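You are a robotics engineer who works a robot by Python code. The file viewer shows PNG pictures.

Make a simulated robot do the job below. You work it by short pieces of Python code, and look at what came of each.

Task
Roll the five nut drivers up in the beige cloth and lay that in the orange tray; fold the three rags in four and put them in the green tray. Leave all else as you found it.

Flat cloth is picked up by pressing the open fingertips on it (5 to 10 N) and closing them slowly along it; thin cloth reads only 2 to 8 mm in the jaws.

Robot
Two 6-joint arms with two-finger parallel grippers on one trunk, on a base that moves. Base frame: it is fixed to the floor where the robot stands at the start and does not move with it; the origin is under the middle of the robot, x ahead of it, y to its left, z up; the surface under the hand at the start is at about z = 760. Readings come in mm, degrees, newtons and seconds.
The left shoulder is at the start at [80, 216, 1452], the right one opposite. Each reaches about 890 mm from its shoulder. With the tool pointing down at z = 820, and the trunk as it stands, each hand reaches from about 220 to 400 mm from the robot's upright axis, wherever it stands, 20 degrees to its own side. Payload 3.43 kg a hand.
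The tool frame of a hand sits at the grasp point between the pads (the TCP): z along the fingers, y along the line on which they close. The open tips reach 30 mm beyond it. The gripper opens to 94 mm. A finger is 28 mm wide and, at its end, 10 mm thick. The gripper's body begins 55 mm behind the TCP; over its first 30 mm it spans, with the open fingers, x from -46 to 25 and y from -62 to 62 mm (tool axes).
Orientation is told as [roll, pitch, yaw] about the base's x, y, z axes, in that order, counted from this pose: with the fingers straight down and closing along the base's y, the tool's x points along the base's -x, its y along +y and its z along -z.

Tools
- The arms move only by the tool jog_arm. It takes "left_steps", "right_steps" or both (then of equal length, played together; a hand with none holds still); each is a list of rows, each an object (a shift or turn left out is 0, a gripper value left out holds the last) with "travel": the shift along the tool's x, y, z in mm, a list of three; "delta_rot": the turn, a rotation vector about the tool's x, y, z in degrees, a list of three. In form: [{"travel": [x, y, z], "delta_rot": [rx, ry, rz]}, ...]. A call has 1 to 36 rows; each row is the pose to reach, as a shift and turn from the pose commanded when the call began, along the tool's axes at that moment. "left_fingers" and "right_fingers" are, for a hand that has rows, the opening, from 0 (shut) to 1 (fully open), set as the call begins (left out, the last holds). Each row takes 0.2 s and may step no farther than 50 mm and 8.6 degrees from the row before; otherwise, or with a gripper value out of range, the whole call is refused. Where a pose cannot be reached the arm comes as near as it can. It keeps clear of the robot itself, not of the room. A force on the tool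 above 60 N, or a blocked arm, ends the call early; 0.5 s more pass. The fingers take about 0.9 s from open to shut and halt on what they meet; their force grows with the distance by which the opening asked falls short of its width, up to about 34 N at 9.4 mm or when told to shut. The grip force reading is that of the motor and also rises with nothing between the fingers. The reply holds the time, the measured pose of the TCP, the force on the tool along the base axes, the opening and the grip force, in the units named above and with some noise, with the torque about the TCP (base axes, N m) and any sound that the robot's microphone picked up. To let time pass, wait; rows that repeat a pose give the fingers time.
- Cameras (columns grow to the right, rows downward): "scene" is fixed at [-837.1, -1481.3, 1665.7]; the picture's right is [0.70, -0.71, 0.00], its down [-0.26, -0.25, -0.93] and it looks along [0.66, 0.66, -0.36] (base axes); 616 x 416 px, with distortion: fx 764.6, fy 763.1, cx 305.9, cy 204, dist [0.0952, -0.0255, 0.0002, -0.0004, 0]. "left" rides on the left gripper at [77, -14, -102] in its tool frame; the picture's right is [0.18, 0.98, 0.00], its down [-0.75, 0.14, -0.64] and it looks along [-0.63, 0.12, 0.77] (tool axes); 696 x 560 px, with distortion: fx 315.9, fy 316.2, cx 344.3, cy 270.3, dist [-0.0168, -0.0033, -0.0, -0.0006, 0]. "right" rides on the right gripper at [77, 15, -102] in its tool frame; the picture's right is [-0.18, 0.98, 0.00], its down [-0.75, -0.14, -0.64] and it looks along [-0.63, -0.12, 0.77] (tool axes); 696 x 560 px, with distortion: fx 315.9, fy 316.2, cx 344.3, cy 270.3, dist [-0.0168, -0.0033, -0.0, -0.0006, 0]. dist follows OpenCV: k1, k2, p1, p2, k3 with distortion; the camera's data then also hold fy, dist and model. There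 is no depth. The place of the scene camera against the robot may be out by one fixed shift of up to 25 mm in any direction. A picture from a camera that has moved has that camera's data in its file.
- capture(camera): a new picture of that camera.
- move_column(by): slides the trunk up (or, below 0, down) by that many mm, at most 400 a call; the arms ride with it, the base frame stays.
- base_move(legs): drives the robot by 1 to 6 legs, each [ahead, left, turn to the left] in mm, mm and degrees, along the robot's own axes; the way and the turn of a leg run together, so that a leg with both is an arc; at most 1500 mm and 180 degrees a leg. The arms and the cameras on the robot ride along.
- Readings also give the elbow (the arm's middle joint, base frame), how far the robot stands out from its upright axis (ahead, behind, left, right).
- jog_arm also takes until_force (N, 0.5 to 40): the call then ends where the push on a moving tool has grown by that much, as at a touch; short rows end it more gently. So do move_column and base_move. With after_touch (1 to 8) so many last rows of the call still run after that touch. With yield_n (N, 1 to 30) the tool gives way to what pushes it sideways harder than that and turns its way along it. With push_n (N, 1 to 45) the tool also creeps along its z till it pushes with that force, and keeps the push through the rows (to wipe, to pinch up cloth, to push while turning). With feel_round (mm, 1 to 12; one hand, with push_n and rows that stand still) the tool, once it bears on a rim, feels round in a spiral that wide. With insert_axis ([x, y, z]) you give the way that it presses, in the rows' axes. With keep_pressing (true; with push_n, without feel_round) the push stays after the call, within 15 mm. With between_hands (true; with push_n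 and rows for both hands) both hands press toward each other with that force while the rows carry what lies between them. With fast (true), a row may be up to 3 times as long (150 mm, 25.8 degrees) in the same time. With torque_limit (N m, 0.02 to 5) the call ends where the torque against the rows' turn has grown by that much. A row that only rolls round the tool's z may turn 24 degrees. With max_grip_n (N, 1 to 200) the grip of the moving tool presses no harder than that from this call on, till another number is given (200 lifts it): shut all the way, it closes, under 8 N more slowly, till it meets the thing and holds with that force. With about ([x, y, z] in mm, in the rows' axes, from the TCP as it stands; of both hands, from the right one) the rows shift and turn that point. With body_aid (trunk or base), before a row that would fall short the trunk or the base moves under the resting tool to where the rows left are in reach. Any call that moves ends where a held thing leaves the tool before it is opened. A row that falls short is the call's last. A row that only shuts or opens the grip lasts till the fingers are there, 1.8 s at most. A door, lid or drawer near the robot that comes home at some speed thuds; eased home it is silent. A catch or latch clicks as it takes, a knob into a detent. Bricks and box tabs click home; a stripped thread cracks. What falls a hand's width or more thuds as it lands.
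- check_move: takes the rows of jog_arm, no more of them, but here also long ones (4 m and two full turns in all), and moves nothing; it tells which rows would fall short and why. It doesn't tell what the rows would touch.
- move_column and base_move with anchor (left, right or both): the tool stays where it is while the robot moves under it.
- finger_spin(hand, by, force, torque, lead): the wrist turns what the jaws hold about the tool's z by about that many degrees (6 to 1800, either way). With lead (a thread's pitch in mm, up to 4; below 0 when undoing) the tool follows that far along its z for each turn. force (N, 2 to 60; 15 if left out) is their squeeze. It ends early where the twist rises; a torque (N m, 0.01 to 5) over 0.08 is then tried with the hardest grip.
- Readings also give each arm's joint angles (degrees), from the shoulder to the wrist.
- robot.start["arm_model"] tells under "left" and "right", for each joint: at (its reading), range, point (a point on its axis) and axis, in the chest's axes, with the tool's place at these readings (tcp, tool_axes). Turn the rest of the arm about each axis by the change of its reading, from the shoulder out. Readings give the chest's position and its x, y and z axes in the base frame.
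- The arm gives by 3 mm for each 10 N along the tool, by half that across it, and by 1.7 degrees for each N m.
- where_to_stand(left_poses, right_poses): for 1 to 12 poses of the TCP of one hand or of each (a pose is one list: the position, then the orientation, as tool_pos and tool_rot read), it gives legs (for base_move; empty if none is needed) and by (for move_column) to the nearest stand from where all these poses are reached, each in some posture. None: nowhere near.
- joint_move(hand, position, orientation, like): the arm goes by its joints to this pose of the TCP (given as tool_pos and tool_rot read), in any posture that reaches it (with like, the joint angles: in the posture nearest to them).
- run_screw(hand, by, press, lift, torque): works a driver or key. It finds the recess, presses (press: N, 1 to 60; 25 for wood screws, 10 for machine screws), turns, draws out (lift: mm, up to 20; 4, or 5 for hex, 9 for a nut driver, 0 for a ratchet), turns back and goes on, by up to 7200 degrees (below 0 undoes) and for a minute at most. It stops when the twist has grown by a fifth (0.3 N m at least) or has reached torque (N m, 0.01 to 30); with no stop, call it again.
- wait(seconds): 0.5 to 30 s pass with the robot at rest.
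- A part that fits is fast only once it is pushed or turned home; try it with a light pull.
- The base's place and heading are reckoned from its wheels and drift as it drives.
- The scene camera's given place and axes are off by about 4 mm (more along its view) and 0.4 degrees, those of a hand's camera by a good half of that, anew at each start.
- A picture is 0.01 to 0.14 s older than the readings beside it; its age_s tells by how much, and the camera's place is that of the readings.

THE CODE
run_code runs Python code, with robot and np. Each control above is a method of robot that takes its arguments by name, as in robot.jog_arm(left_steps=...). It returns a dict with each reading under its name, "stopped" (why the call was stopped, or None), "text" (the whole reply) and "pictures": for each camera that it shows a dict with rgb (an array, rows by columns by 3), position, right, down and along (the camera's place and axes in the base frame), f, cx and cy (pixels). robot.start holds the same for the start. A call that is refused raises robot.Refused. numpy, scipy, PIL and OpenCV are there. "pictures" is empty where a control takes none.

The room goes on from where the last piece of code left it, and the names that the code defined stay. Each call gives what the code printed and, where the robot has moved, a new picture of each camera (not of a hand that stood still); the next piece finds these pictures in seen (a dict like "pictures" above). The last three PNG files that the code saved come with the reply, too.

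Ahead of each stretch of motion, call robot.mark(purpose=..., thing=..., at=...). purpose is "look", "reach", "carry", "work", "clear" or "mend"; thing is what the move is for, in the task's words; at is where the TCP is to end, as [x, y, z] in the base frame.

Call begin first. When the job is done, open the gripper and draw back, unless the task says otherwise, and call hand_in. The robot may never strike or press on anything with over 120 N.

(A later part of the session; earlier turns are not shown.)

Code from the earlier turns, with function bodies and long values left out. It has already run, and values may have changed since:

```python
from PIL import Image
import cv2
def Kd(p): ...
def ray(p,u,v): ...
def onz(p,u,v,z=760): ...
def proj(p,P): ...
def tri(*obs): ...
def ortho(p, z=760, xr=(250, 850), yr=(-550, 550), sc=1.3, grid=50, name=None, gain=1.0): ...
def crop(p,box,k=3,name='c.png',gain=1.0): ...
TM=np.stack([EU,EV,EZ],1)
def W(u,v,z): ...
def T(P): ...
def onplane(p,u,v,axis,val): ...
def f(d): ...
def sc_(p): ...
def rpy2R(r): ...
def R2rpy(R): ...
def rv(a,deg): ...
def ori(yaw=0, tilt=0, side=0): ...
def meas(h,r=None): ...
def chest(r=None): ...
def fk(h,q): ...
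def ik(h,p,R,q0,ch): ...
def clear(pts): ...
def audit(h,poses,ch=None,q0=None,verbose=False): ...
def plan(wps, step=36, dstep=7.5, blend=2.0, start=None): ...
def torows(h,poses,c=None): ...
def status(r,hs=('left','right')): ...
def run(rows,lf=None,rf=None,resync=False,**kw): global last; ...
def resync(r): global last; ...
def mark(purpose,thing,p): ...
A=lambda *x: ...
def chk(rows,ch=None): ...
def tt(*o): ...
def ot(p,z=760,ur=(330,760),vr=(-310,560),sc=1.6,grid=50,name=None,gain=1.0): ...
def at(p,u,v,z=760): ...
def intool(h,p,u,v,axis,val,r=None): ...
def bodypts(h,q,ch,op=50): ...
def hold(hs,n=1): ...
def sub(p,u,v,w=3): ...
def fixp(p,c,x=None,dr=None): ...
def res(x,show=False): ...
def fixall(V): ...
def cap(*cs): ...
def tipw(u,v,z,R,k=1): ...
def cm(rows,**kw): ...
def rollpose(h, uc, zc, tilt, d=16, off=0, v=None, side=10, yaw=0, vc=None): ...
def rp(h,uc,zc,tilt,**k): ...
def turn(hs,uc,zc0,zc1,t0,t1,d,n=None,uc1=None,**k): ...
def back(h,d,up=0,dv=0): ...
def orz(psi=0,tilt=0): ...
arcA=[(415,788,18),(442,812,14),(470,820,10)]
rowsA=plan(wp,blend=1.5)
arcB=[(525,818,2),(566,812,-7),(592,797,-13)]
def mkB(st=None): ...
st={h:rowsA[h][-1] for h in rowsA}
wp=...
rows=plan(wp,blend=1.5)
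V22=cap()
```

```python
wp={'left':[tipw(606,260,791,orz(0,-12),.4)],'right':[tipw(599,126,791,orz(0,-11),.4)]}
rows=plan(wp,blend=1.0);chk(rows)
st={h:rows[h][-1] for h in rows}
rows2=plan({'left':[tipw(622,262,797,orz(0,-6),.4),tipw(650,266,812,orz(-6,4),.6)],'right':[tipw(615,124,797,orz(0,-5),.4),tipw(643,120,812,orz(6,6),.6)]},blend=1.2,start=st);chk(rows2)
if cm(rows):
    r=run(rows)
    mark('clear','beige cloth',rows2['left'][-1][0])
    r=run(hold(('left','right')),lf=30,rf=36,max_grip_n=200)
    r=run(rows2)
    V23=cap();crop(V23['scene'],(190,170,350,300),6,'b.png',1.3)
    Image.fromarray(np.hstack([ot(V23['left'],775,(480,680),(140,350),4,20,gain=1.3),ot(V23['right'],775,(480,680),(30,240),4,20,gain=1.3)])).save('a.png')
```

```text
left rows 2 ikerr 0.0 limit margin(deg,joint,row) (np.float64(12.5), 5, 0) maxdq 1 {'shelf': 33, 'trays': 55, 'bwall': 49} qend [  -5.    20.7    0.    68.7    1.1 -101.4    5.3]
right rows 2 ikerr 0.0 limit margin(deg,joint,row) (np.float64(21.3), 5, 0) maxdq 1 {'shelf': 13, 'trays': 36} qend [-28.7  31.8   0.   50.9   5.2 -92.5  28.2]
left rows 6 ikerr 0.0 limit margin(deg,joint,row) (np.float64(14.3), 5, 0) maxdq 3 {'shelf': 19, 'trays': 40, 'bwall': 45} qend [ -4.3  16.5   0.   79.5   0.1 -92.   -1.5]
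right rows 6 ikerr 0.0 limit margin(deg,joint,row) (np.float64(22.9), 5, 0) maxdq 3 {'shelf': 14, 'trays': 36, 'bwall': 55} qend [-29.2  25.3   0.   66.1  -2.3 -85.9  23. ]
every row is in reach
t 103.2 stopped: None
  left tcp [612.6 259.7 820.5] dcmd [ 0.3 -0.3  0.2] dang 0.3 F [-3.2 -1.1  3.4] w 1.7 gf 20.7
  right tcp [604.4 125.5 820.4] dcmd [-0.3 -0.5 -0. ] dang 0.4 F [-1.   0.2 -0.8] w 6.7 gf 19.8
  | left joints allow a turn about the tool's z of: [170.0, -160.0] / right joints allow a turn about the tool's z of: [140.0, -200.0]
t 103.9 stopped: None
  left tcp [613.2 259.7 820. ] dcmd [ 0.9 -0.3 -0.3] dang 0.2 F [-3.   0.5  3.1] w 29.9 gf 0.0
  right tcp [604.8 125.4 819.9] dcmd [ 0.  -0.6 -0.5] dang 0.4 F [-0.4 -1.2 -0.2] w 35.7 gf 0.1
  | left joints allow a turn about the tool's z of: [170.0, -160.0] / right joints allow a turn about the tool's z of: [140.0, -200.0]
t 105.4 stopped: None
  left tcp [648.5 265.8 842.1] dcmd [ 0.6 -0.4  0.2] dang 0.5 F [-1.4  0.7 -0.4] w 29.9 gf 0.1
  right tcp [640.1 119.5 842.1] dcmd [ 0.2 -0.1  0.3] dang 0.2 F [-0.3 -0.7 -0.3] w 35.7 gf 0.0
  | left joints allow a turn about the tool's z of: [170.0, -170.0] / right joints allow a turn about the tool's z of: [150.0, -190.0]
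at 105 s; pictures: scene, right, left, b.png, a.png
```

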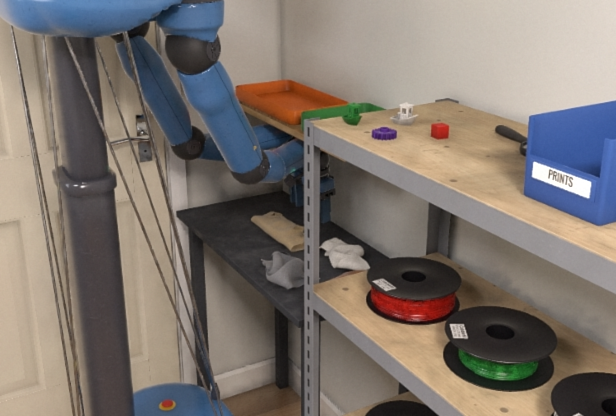

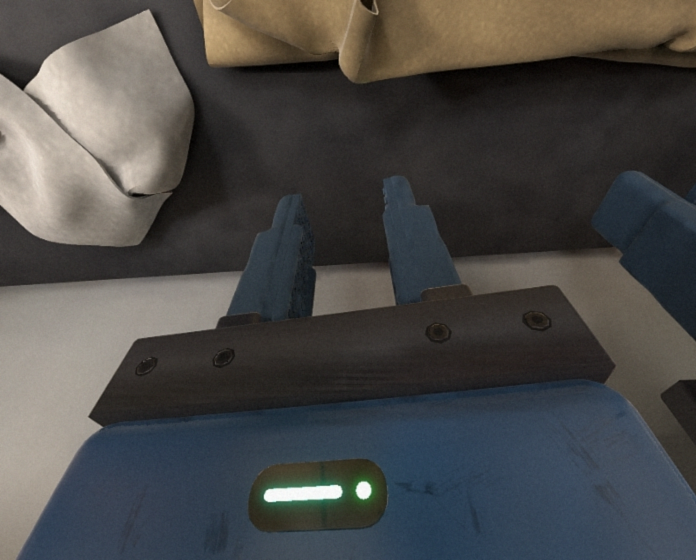

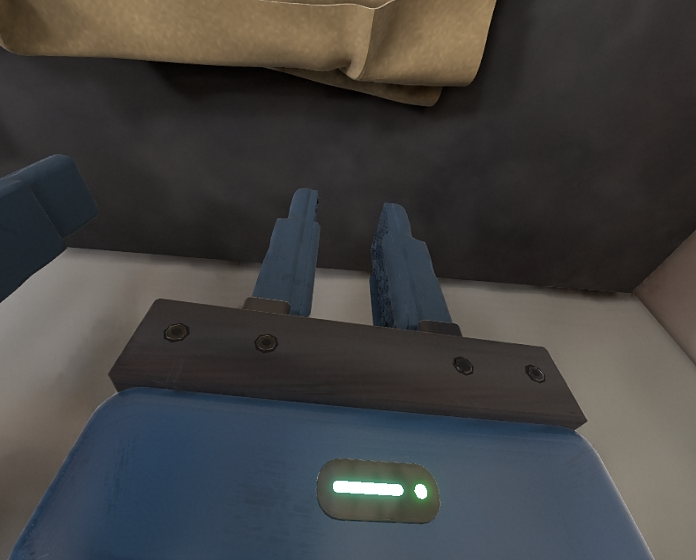

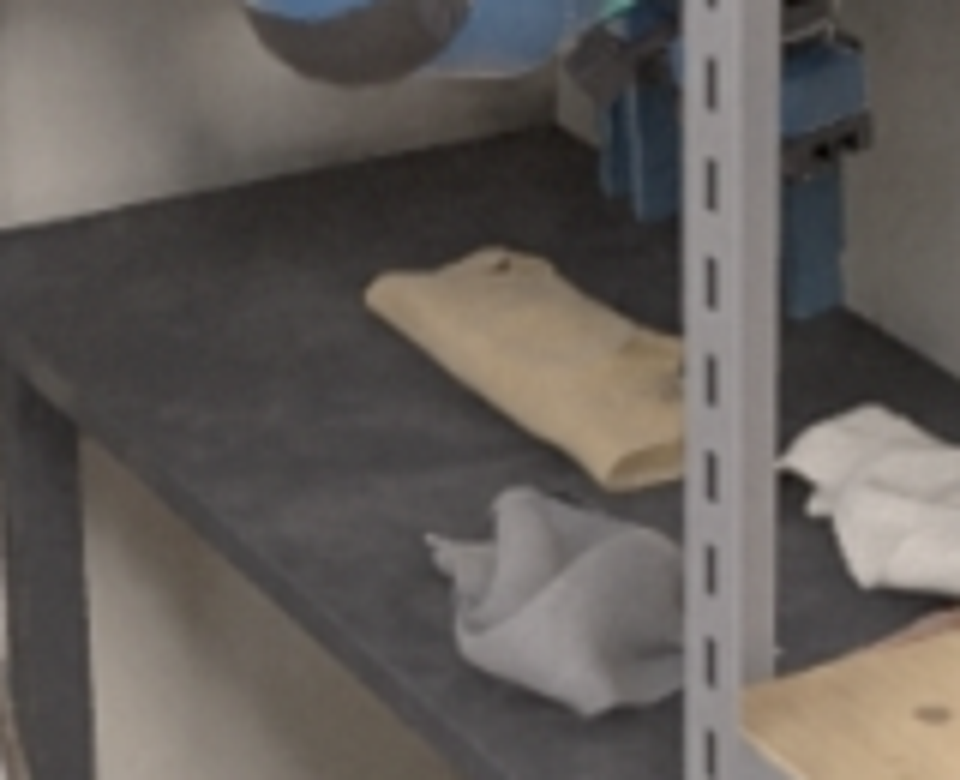

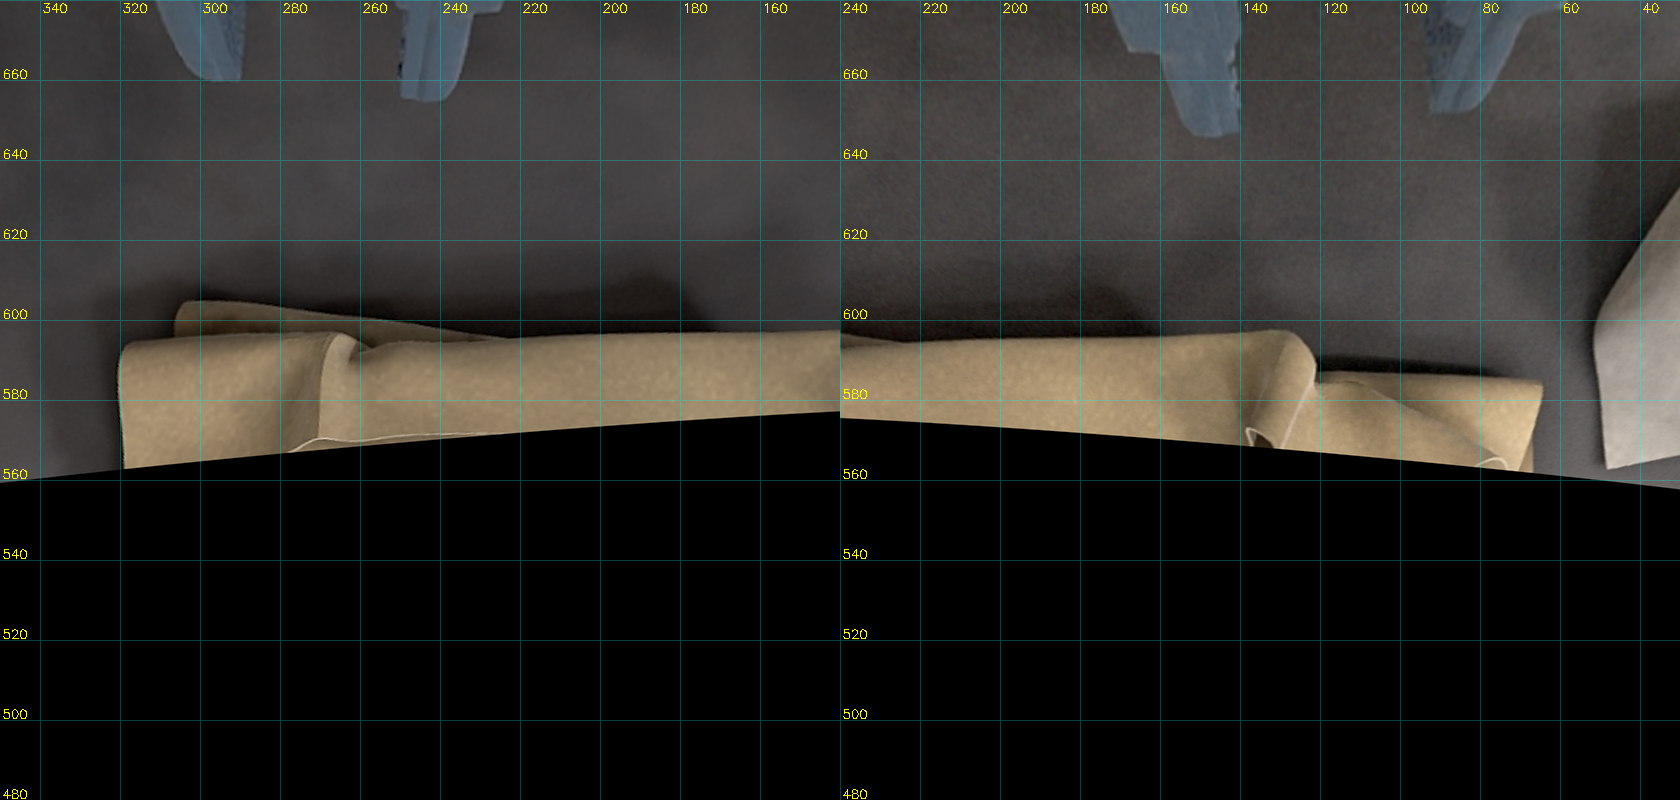

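```python
rows=plan({'left':[tipw(600,266,818,orz(0,6)),tipw(553,266,820,orz(0,14))],'right':[tipw(595,120,818,orz(0,6)),tipw(548,120,820,orz(0,14))]},blend=1.3);chk(rows)
if cm(rows):
    mark('mend','turned-back hem of the beige cloth',rows['left'][-1][0])
    r=run(rows,lf=62,rf=62)
    V24=cap()
    Image.fromarray(np.vstack([ot(V24['left'],790,(490,630),(40,340),4,20,gain=1.3),ot(V24['right'],790,(490,630),(40,340),4,20,gain=1.3)])).save('a.png')
```

```text
left rows 5 ikerr 0.0 limit margin(deg,joint,row) (np.float64(21.3), 5, 1) maxdq 8 {'shelf': 14, 'trays': 35, 'bwall': 56} qend [ -6.5  -5.4   0.  106.7  -1.6 -87.3   6.6]
right rows 5 ikerr 0.0 limit margin(deg,joint,row) (np.float64(24.4), 5, 2) maxdq 8 {'shelf': 14, 'trays': 35} qend [-38.3   7.2   0.   92.4  -8.6 -88.5  37.5]
every row is in reach
t 107.0 stopped: None
  left tcp [547.4 265.4 849. ] dcmd [ 1.6 -0.6 -0.1] dang 0.3 F [-0.   0.8  2.3] w 61.8 gf 0.1
  right tcp [541.1 119.3 848.7] dcmd [ 0.3 -0.7 -0.4] dang 0.3 F [-0.3 -0.4  0. ] w 61.8 gf 0.1
  | left joints allow a turn about the tool's z of: [180.0, -160.0] / right joints allow a turn about the tool's z of: [130.0, -210.0]
at 107 s; pictures: scene, right, left, a.png
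```

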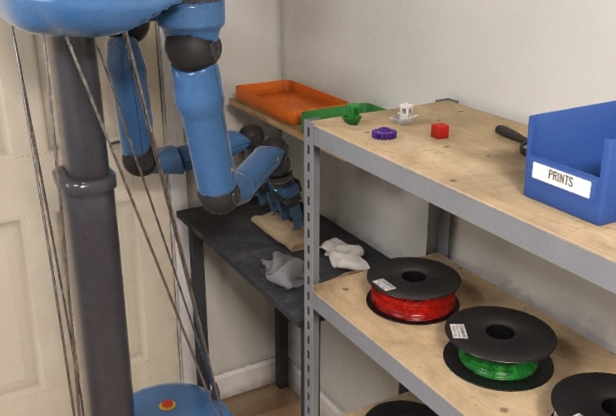

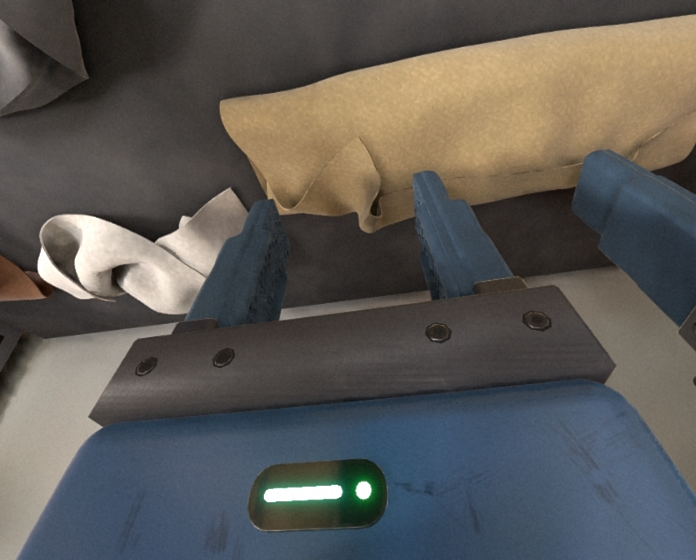

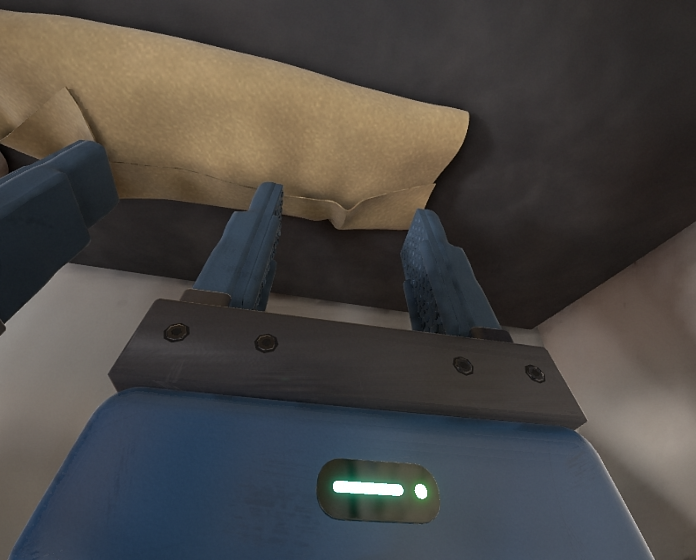

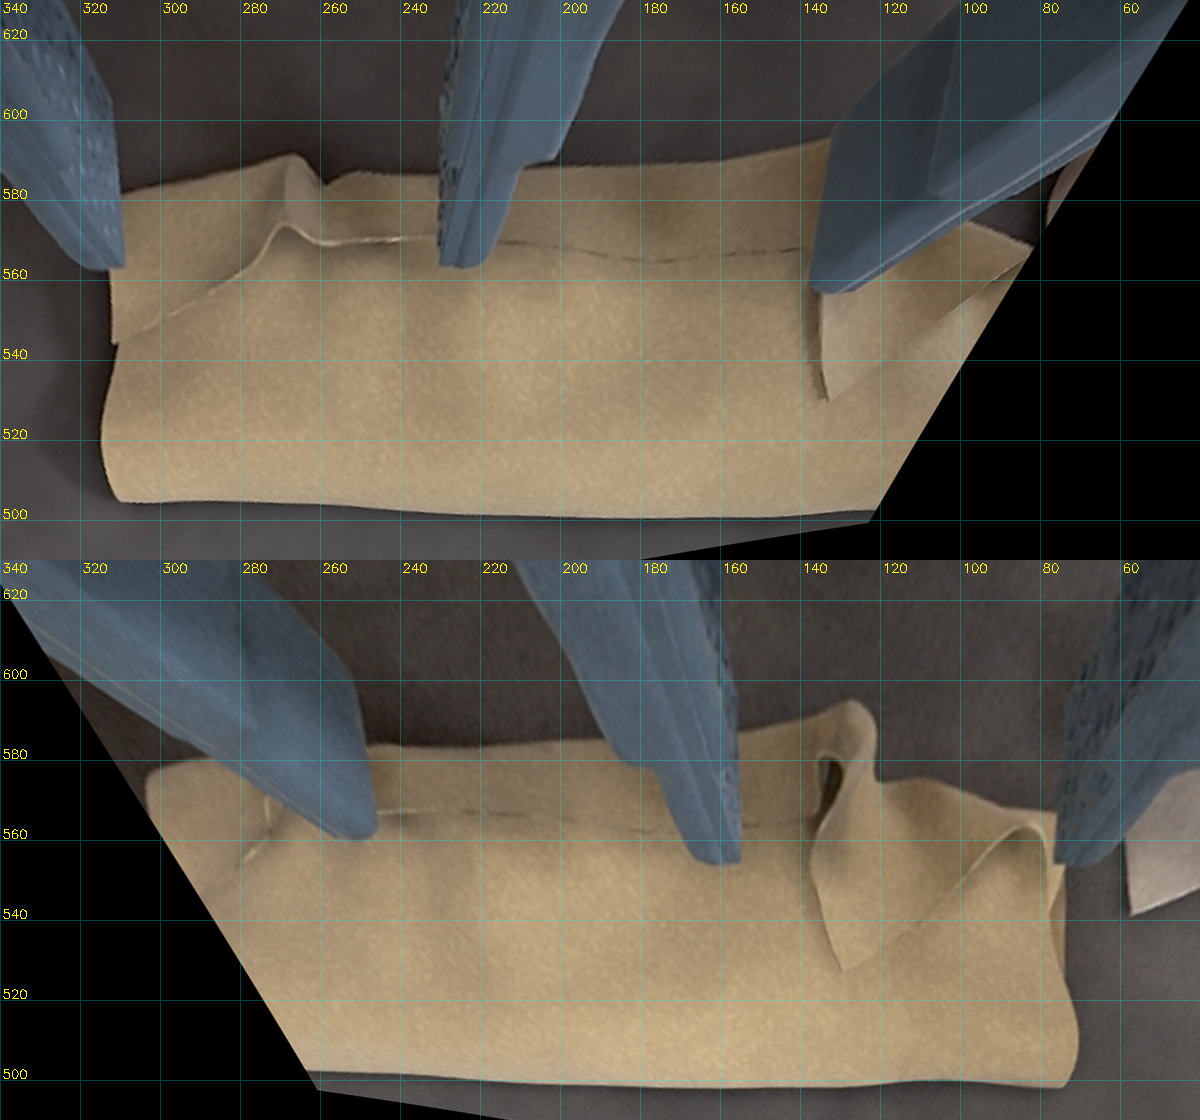

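```python
def gmask(p,c,w):
    # mask of the gripper's own body in a hand camera (fingers by colour)
    m=np.ones((560,696),np.uint8)
    poly=[(150,295),(550,343),(590,420),(640,480),(696,560),(0,560),(0,540),(100,395),(75,345),(105,280)] if c=='left' else [(105,325),(555,280),(610,265),(642,345),(620,390),(696,540),(696,560),(10,560),(88,420)]
    cv2.fillPoly(m,[np.array(poly)],0)
    a=cv2.blur(p['rgb'],(3,3)).astype(int);blue=(a[...,2]>a[...,0]*1.22+4)
    m[cv2.dilate(blue.astype(np.uint8),np.ones((5,5),np.uint8))>0]=0
    return m
def sweep(ps,ur,vr,zs,sc=2,win=15):
    ims=[]
    for p,c in ps:
        g=cv2.cvtColor(p['rgb'],cv2.COLOR_RGB2GRAY).astype(np.float32)
        m=gmask(p,c,0).astype(np.float32) if c!='scene' else np.ones_like(g)
        ims.append((p,np.log(g+10),m))
    H=int((ur[1]-ur[0])*sc);Wd=int((vr[1]-vr[0])*sc)
    U,Vv=np.meshgrid(ur[1]-(np.arange(H)+.5)/sc,vr[1]-(np.arange(Wd)+.5)/sc,indexing='ij')
    vol=[]
    for z in zs:
        P=np.stack([U,Vv,np.full_like(U,z)],-1)@TM.T;o=[]
        for p,g,m in ims:
            uv=proj(p,P).astype(np.float32);a=cv2.remap(g,uv[...,0],uv[...,1],cv2.INTER_LINEAR);mm=cv2.remap(m,uv[...,0],uv[...,1],cv2.INTER_NEAREST)
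            a=cv2.GaussianBlur(a,(0,0),.9)-cv2.GaussianBlur(a,(0,0),4);a=np.clip(a,-.03,.03)*mm;o.append((a,mm))
        s=0;n=0
        for i in range(len(o)):
            for j in range(i):
                (a,ma),(b,mb)=o[i],o[j];bl=lambda x:cv2.blur(x,(win,win));ok=bl(ma*mb)>.8
                s=s+ok*bl(a*b)/np.sqrt(bl(a*a)*bl(b*b)+1e-12);n=n+ok
        vol.append(s/np.maximum(n,1))
    vol=np.array(vol);return np.array(zs)[vol.argmax(0)],vol.max(0),U,Vv
Z,Cf,U,Vv=sweep([(V24['left'],'left'),(V24['right'],'right')],(490,610),(60,320),np.arange(758,812,1.),2,21)
for u in range(590,499,-10):
    i=int((610-u)*2);print(u,' '.join(('%3d'%(Z[i,int((320-v)*2)]-760) if Cf[i,int((320-v)*2)]>.4 else '  .') for v in range(310,69,-10)))
print('   ',' '.join('%3d'%v for v in range(310,69,-10)))
print('dog ear tip',tt((V24['left'],66,87),(V24['right'],360,137)),'left corner',tt((V24['left'],436,184),(V24['right'],693,113)))
```

```text
590  14   .   .   .   .  -2  -2  -1   .   .   .   .   .   .   .   .  23   .  28   .   .   .   .   .   .
580   .   .  25   .   .   .   .   .   .   .   .   .   .   .   .   .   .   .   .   .   .   .   .   .   .
570  16   .  18   .   .   .   .   .   .   .   .   .   .   .   .   .  42   .   .   .   .   .  17   .   .
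560   .   .   .   .  24   .  -2  31   .   .   .   .  41   .   .  19   .   .  22   .   .  39  18   .   .
550   .   .   .   .   .   .  45   .   .   .   .   .   .   .   .   .  36  32  31   .   .   .  20   .   .
540   .   .   .   .  46   8  43  50  15   .   .   .   .   .   .  43   .  30  29  20   .   .   .   .   .
530   .   .   .   .   .   .   .   .   .   .   .   .   .   .   .   .   .  28   .   .   .   .   .   .   .
520   .   .   .   6   6   5   3   1  -1  -2  -2  -2   .   .   .   .   .  -2  -2  -2  -1   0   .   .   .
510   .   .   .   .   .  29  27  25  24  23  22  21  21  20  20  22  20  21  23  24   .   .   .   .   .
500   .   .   .   .   .   .  34  50  48  49  47  47   2  45  46  46   .  41   .   .   .   .   .   .   .
    310 300 290 280 270 260 250 240 230 220 210 200 190 180 170 160 150 140 130 120 110 100  90  80  70
dog ear tip (array([531.1, 130.3, 786.1]), [2.3, 2.1]) left corner (array([571. , 328.1, 755.3]), [2.6, 3.1])
at 107 s; pictures: none, as the robot has not moved
```

```python
def zoom(p,box,k,gain=1.3,tick=10):
    a=(255*(p['rgb']/255.)**(1/gain)).astype(np.uint8)
    x0,y0,x1,y1=box
    M=np.array([[k,0,-x0*k],[0,k,-y0*k]],float)
    im=cv2.warpAffine(a,M,((x1-x0)*k,(y1-y0)*k),flags=cv2.INTER_CUBIC)
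    for x in range(-(-x0//tick)*tick,x1,tick):
        cv2.line(im,((x-x0)*k,0),((x-x0)*k,8),(255,255,0),1)
        if x%(2*tick)==0: cv2.putText(im,str(x),((x-x0)*k-12,22),0,.42,(255,255,0),1)
    for y in range(-(-y0//tick)*tick,y1,tick):
        cv2.line(im,(0,(y-y0)*k),(8,(y-y0)*k),(255,255,0),1)
        if y%(2*tick)==0: cv2.putText(im,str(y),(10,(y-y0)*k+4),0,.42,(255,255,0),1)
    return im
def sv(im,name='a.png'): Image.fromarray(im).save(name)
sv(np.vstack([np.hstack([zoom(V24['left'],(290,150,450,250),5),zoom(V23['left'],(330,0,490,100),5)]),np.hstack([zoom(V24['right'],(260,135,420,235),5),zoom(V23['right'],(240,0,400,100),5)])]))
```

```text
at 107 s; pictures: a.png
```

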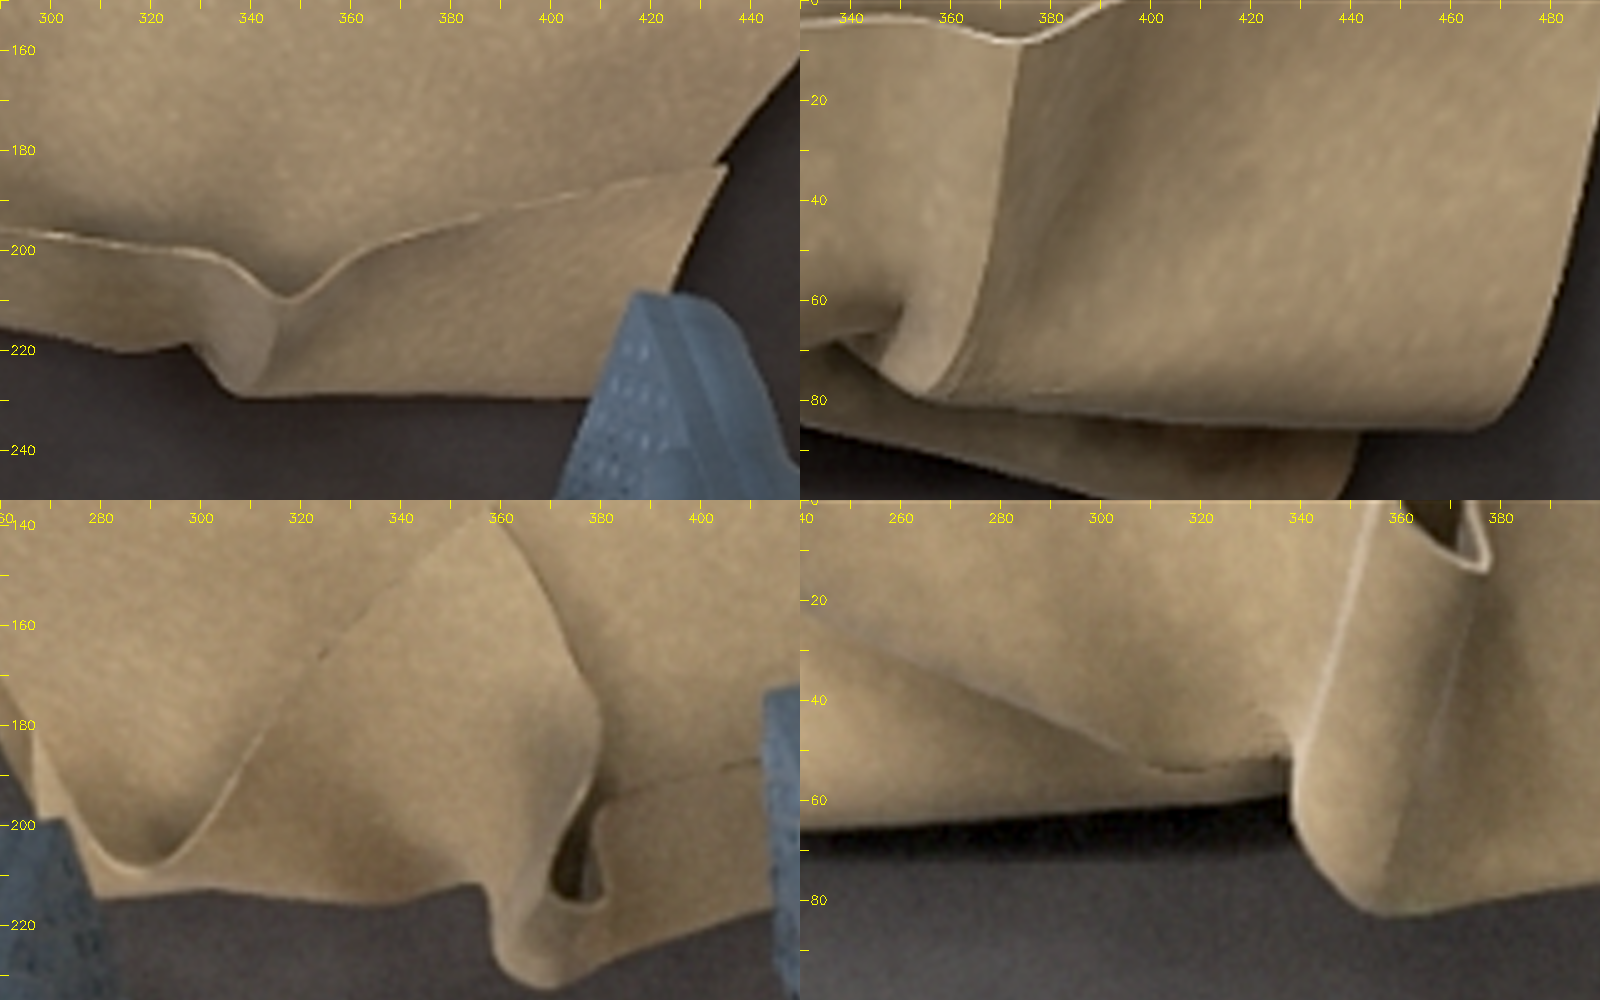

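```python
a,b=V24['left'],V23['left']
print('L apex',tt((a,347,210),(b,373,8)),'L far',tt((a,338,228),(b,360,70)),'L edge',tt((a,325,200),(b,343,4)))
a,b=V24['right'],V23['right']
print('R apex',tt((a,379,216),(b,377,14)),'R far',tt((a,368,232),(b,357,72)),'R ear loop',tt((a,289,209),(b,220,6)))
```

```text
L apex (array([569.1, 268.4, 795.3]), [0.3, 0.5]) L far (array([589.8, 266.4, 790.5]), [0.2, 0.4]) L edge (array([569.3, 256.4, 789.8]), [2.3, 3.7])
R apex (array([569.6, 134.8, 802.1]), [1.6, 2.6]) R far (array([587.6, 127.1, 796. ]), [1.8, 2.8]) R ear loop (array([563.8,  82. , 790.1]), [1.6, 2.7])
at 107 s; pictures: none, as the robot has not moved
```

```python
rows=plan({'left':[tipw(574,268,808,orz(0,18),.5),tipw(581,268,789,orz(0,18),.35)],'right':[tipw(573,131,811,orz(0,18),.5),tipw(580,131,792.5,orz(0,18),.35)]},blend=1.2);chk(rows)
if cm(rows):
    mark('mend','outer edge of the beige cloth, to draw the roll tight',rows['left'][-1][0])
    r=run(rows,lf=27,rf=28)
    V25=cap('left','right')
    r=run(hold(('left','right'),1),lf=0,rf=0,max_grip_n=22)
    sv(np.hstack([zoom(V25['left'],(250,130,450,280),4),zoom(V25['right'],(250,130,450,280),4)]))
```

```text
left rows 5 ikerr 0.0 limit margin(deg,joint,row) (np.float64(29.1), 5, 0) maxdq 4 {'shelf': 21, 'trays': 45} qend [ -5.9  -3.8   0.   98.7  -2.  -77.    6.3]
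right rows 5 ikerr 0.0 limit margin(deg,joint,row) (np.float64(27.7), 5, 0) maxdq 3 {'shelf': 21, 'trays': 45} qend [-38.2  10.3   0.   82.7 -11.2 -78.8  38.8]
every row is in reach
t 108.5 stopped: None
  left tcp [572.5 267.8 818. ] dcmd [ 0.8 -0.2  0.5] dang 0.3 F [-1.7 -0.1  2.6] w 26.7 gf 0.0
  right tcp [570.3 130.7 820.9] dcmd [-0.4 -0.3 -0.1] dang 0.3 F [ 1.  -0.6  0.3] w 27.8 gf 0.0
  | left joints allow a turn about the tool's z of: [170.0, -160.0] / right joints allow a turn about the tool's z of: [130.0, -210.0]
t 110.0 stopped: None
  left tcp [572.9 267.9 817.2] dcmd [ 1.2 -0.1 -0.3] dang 0.3 F [-2.  -0.   2.3] w 0.0 gf 26.7
  right tcp [570.7 130.9 820.8] dcmd [-0.1 -0.1 -0.2] dang 0.3 F [ 0.9 -0.3 -0.2] w 2.0 gf 33.8
  | left joints allow a turn about the tool's z of: [170.0, -160.0] / right joints allow a turn about the tool's z of: [130.0, -210.0]
at 110 s; pictures: scene, right, left, a.png
```

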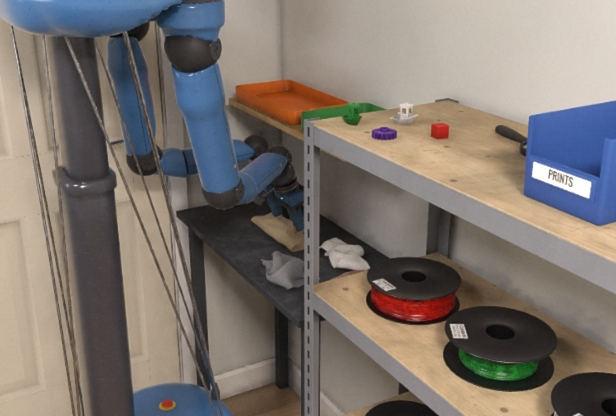

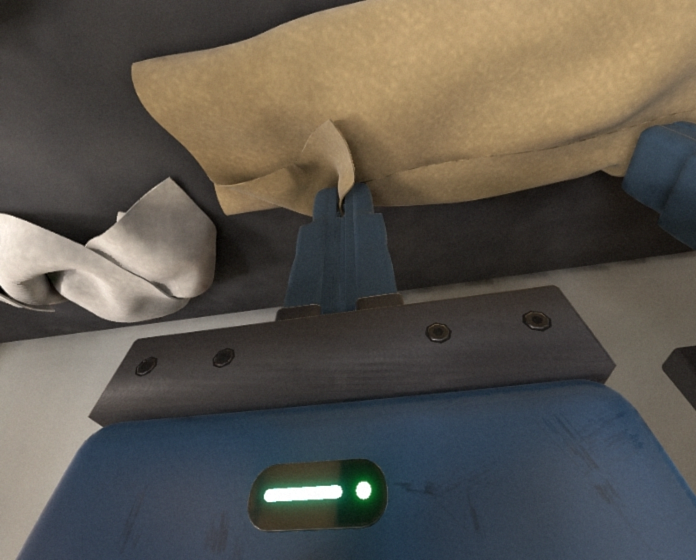

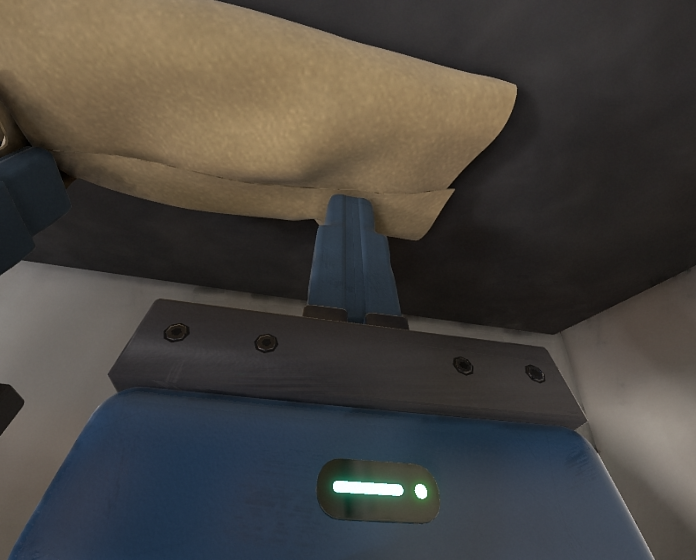

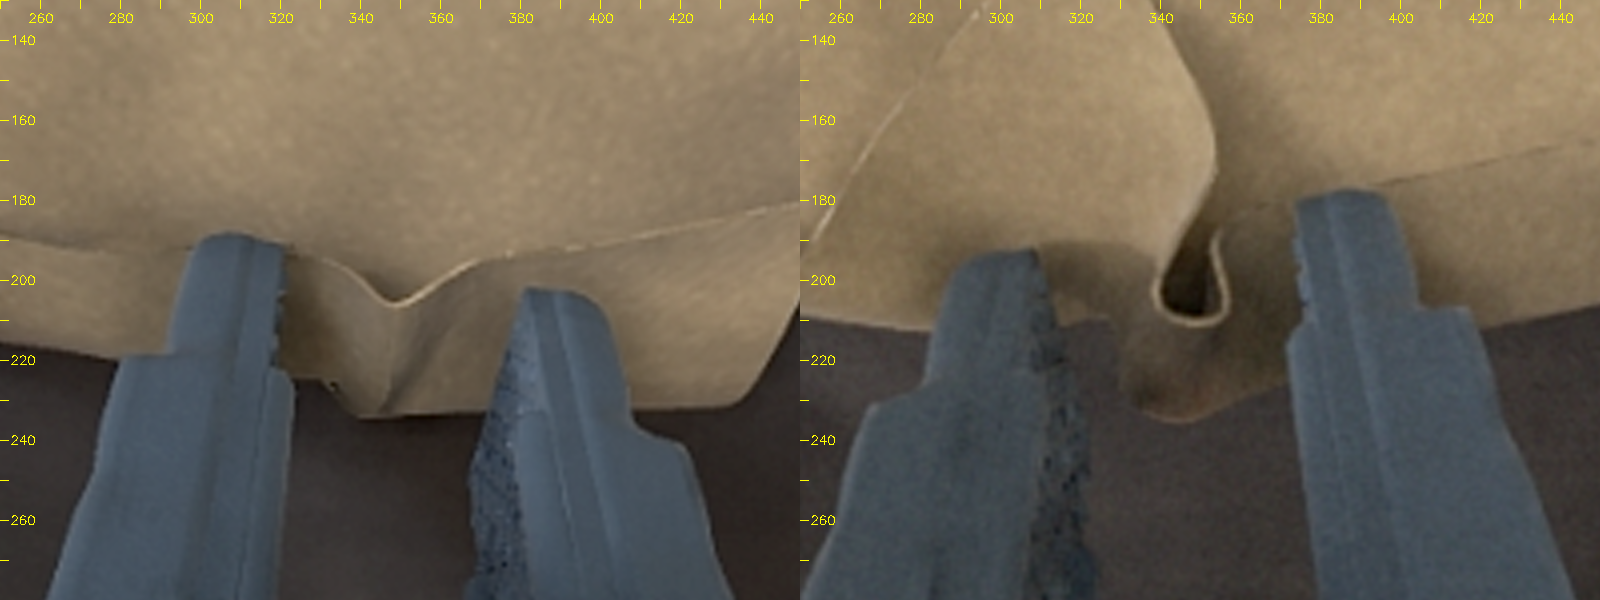

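```python
r=run({'left':[tipw(581,266,792,orz(0,14))[:2]]*2},lf=30)
r=run(plan({'left':[tipw(581,264,784,orz(0,10),.2)]},blend=1.0),until_force=5)
V25=cap('left')
sv(zoom(V25['left'],(250,130,450,280),4))
```

```text
t 110.8 stopped: None
  left tcp [574.6 266.2 820.5] dcmd [ 0.8  0.2 -0.6] dang 0.3 F [-0.1  1.2  1.3] w 29.9 gf 0.1
  | left joints allow a turn about the tool's z of: [170.0, -160.0]
t 112.1 stopped: stopped in row 3 (left hand): the force on the tool changed by as much as was asked; the commanded pose now lies on the row's line, as far along as the tool got
  left tcp [575.9 263.9 816.3] dcmd [ 0.1 -0.1  2.8] dang 0.9 F [1.1 0.5 2.5] w 29.9 gf 0.0
  | left joints allow a turn about the tool's z of: [170.0, -160.0] / stopped in row 3 (left hand): the force on the tool changed by as much as was asked; the commanded pose now lies on the row's line, as far along as the tool got
at 112 s; pictures: scene, left, a.png
```

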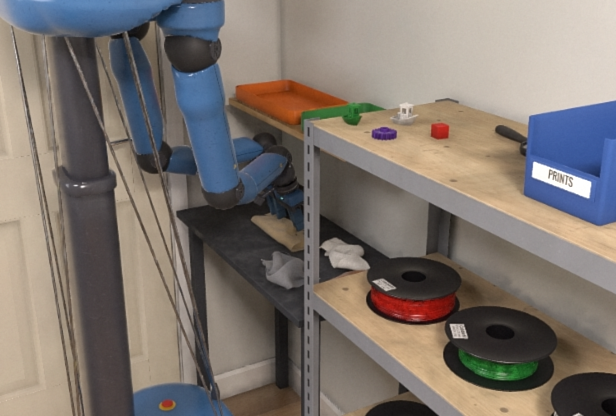

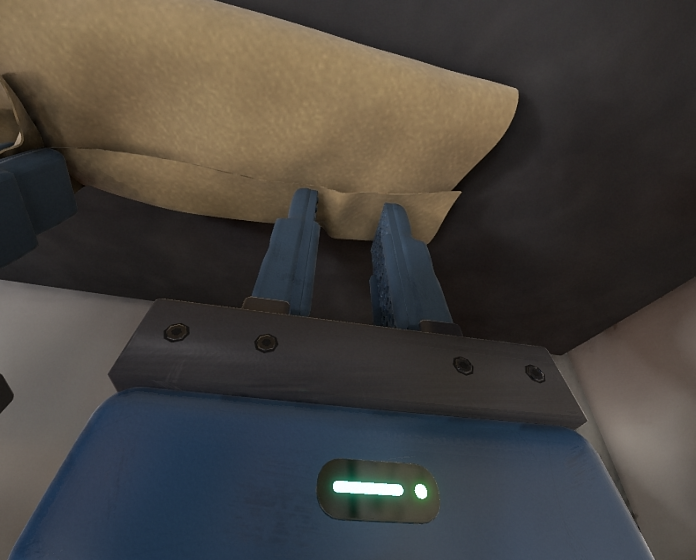

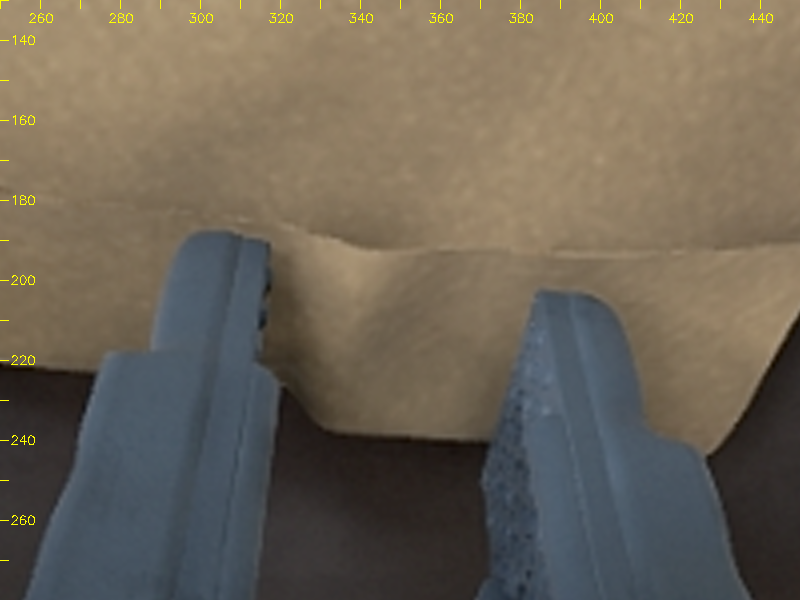

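```python
r=run(hold(('left',),3),push_n=5)
r=run(hold(('left',),3),lf=0,push_n=5,max_grip_n=22)
V25=cap('left')
sv(zoom(V25['left'],(250,110,490,280),4))
```

```text
t 112.9 stopped: None
  left tcp [575.8 264.2 815.3] dcmd [-0.1  0.4 -1. ] dang 0.1 F [1.3 0.1 4.1] w 29.9 gf 0.1
  | left joints allow a turn about the tool's z of: [170.0, -160.0]
t 118.4 stopped: None
  left tcp [576.  264.7 814.3] dcmd [ 0.2  0.5 -1. ] dang 0.3 F [1.  0.1 4.4] w 0.0 gf 0.2
  | left joints allow a turn about the tool's z of: [170.0, -160.0]
at 118 s; pictures: scene, left, a.png
```

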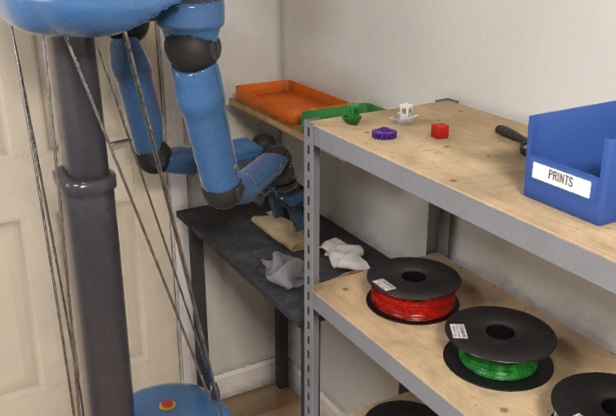

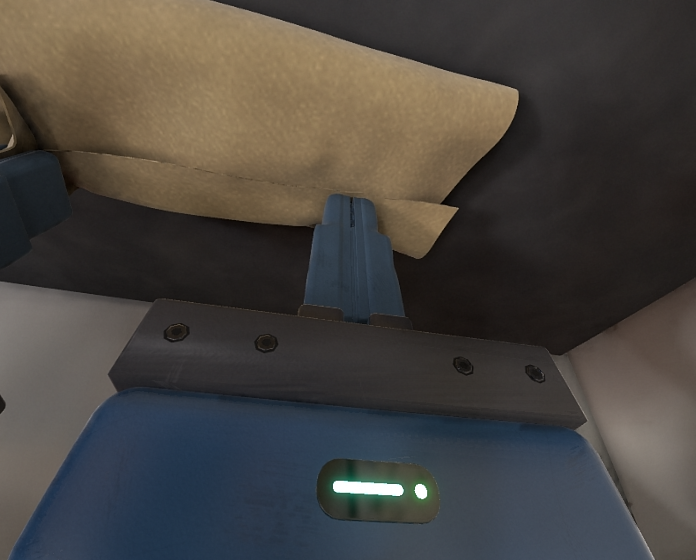

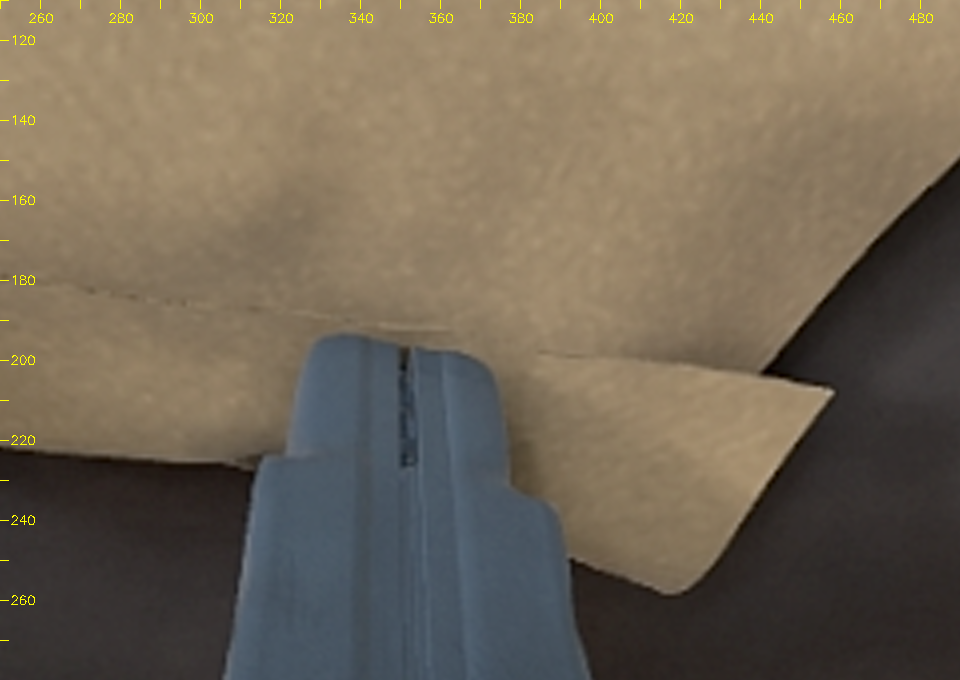

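```python
wp={'left':[tipw(593,264,783.5,orz(0,7),.4),tipw(604,264,775,orz(0,3),.4),tipw(612,264,763,orz(0,0),.4),tipw(632,264,762.3,orz(0,0),.4)],
    'right':[tipw(590,130,793,orz(0,12),.4),tipw(601,129,789,orz(0,6),.4),tipw(612,128,783,orz(0,1),.4),tipw(626,127,780,orz(0,-4),.4)]}
rows=plan(wp,blend=1.0);chk(rows)
if cm(rows):
    mark('mend','draw the outer turn of the beige cloth tight',rows['right'][-1][0])
    r=run(rows)
    V26=cap();crop(V26['scene'],(190,170,350,300),6,'b.png',1.3)
    Image.fromarray(np.hstack([ot(V26['left'],775,(480,680),(140,350),4,20,gain=1.3),ot(V26['right'],775,(480,680),(30,240),4,20,gain=1.3)])).save('a.png')
```

```text
left rows 7 ikerr 0.0 limit margin(deg,joint,row) (np.float64(26.1), 5, 3) maxdq 5 {'shelf': 49} qend [ -4.7  17.    0.   69.9   0.  -87.    5. ]
right rows 7 ikerr 0.0 limit margin(deg,joint,row) (np.float64(29.4), 5, 4) maxdq 8 {'shelf': 15, 'trays': 39, 'bwall': 58} qend [-28.8  32.1   0.   49.2   1.9 -84.8  28.4]
every row is in reach
t 119.9 stopped: stopped in row 6 (left hand): the force on the tool passed its limit at 110 N (the readings are from after the stop); the commanded pose is now the measured one
  left tcp [607.5 263.7 811.4] dcmd [-24.5  -0.3  19.1] dang 2.8 F [-0.6  0.6  1.4] w 0.0 gf 0.1
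  right tcp [599.  129.2 817.3] dcmd [-29.1   2.2   7.4] dang 9.5 F [ 1.8 -1.7  0. ] w 2.0 gf 21.1
  | left joints allow a turn about the tool's z of: [170.0, -160.0] / right joints allow a turn about the tool's z of: [140.0, -200.0] / stops so far: 1, the hardest at 110 N / stopped in row 6 (left hand): the force on the tool passed its limit at 110 N (the readings are from after the stop); the commanded pose is now the measured one
at 120 s; hardest force stop 110 N; pictures: scene, right, left, b.png, a.png
```

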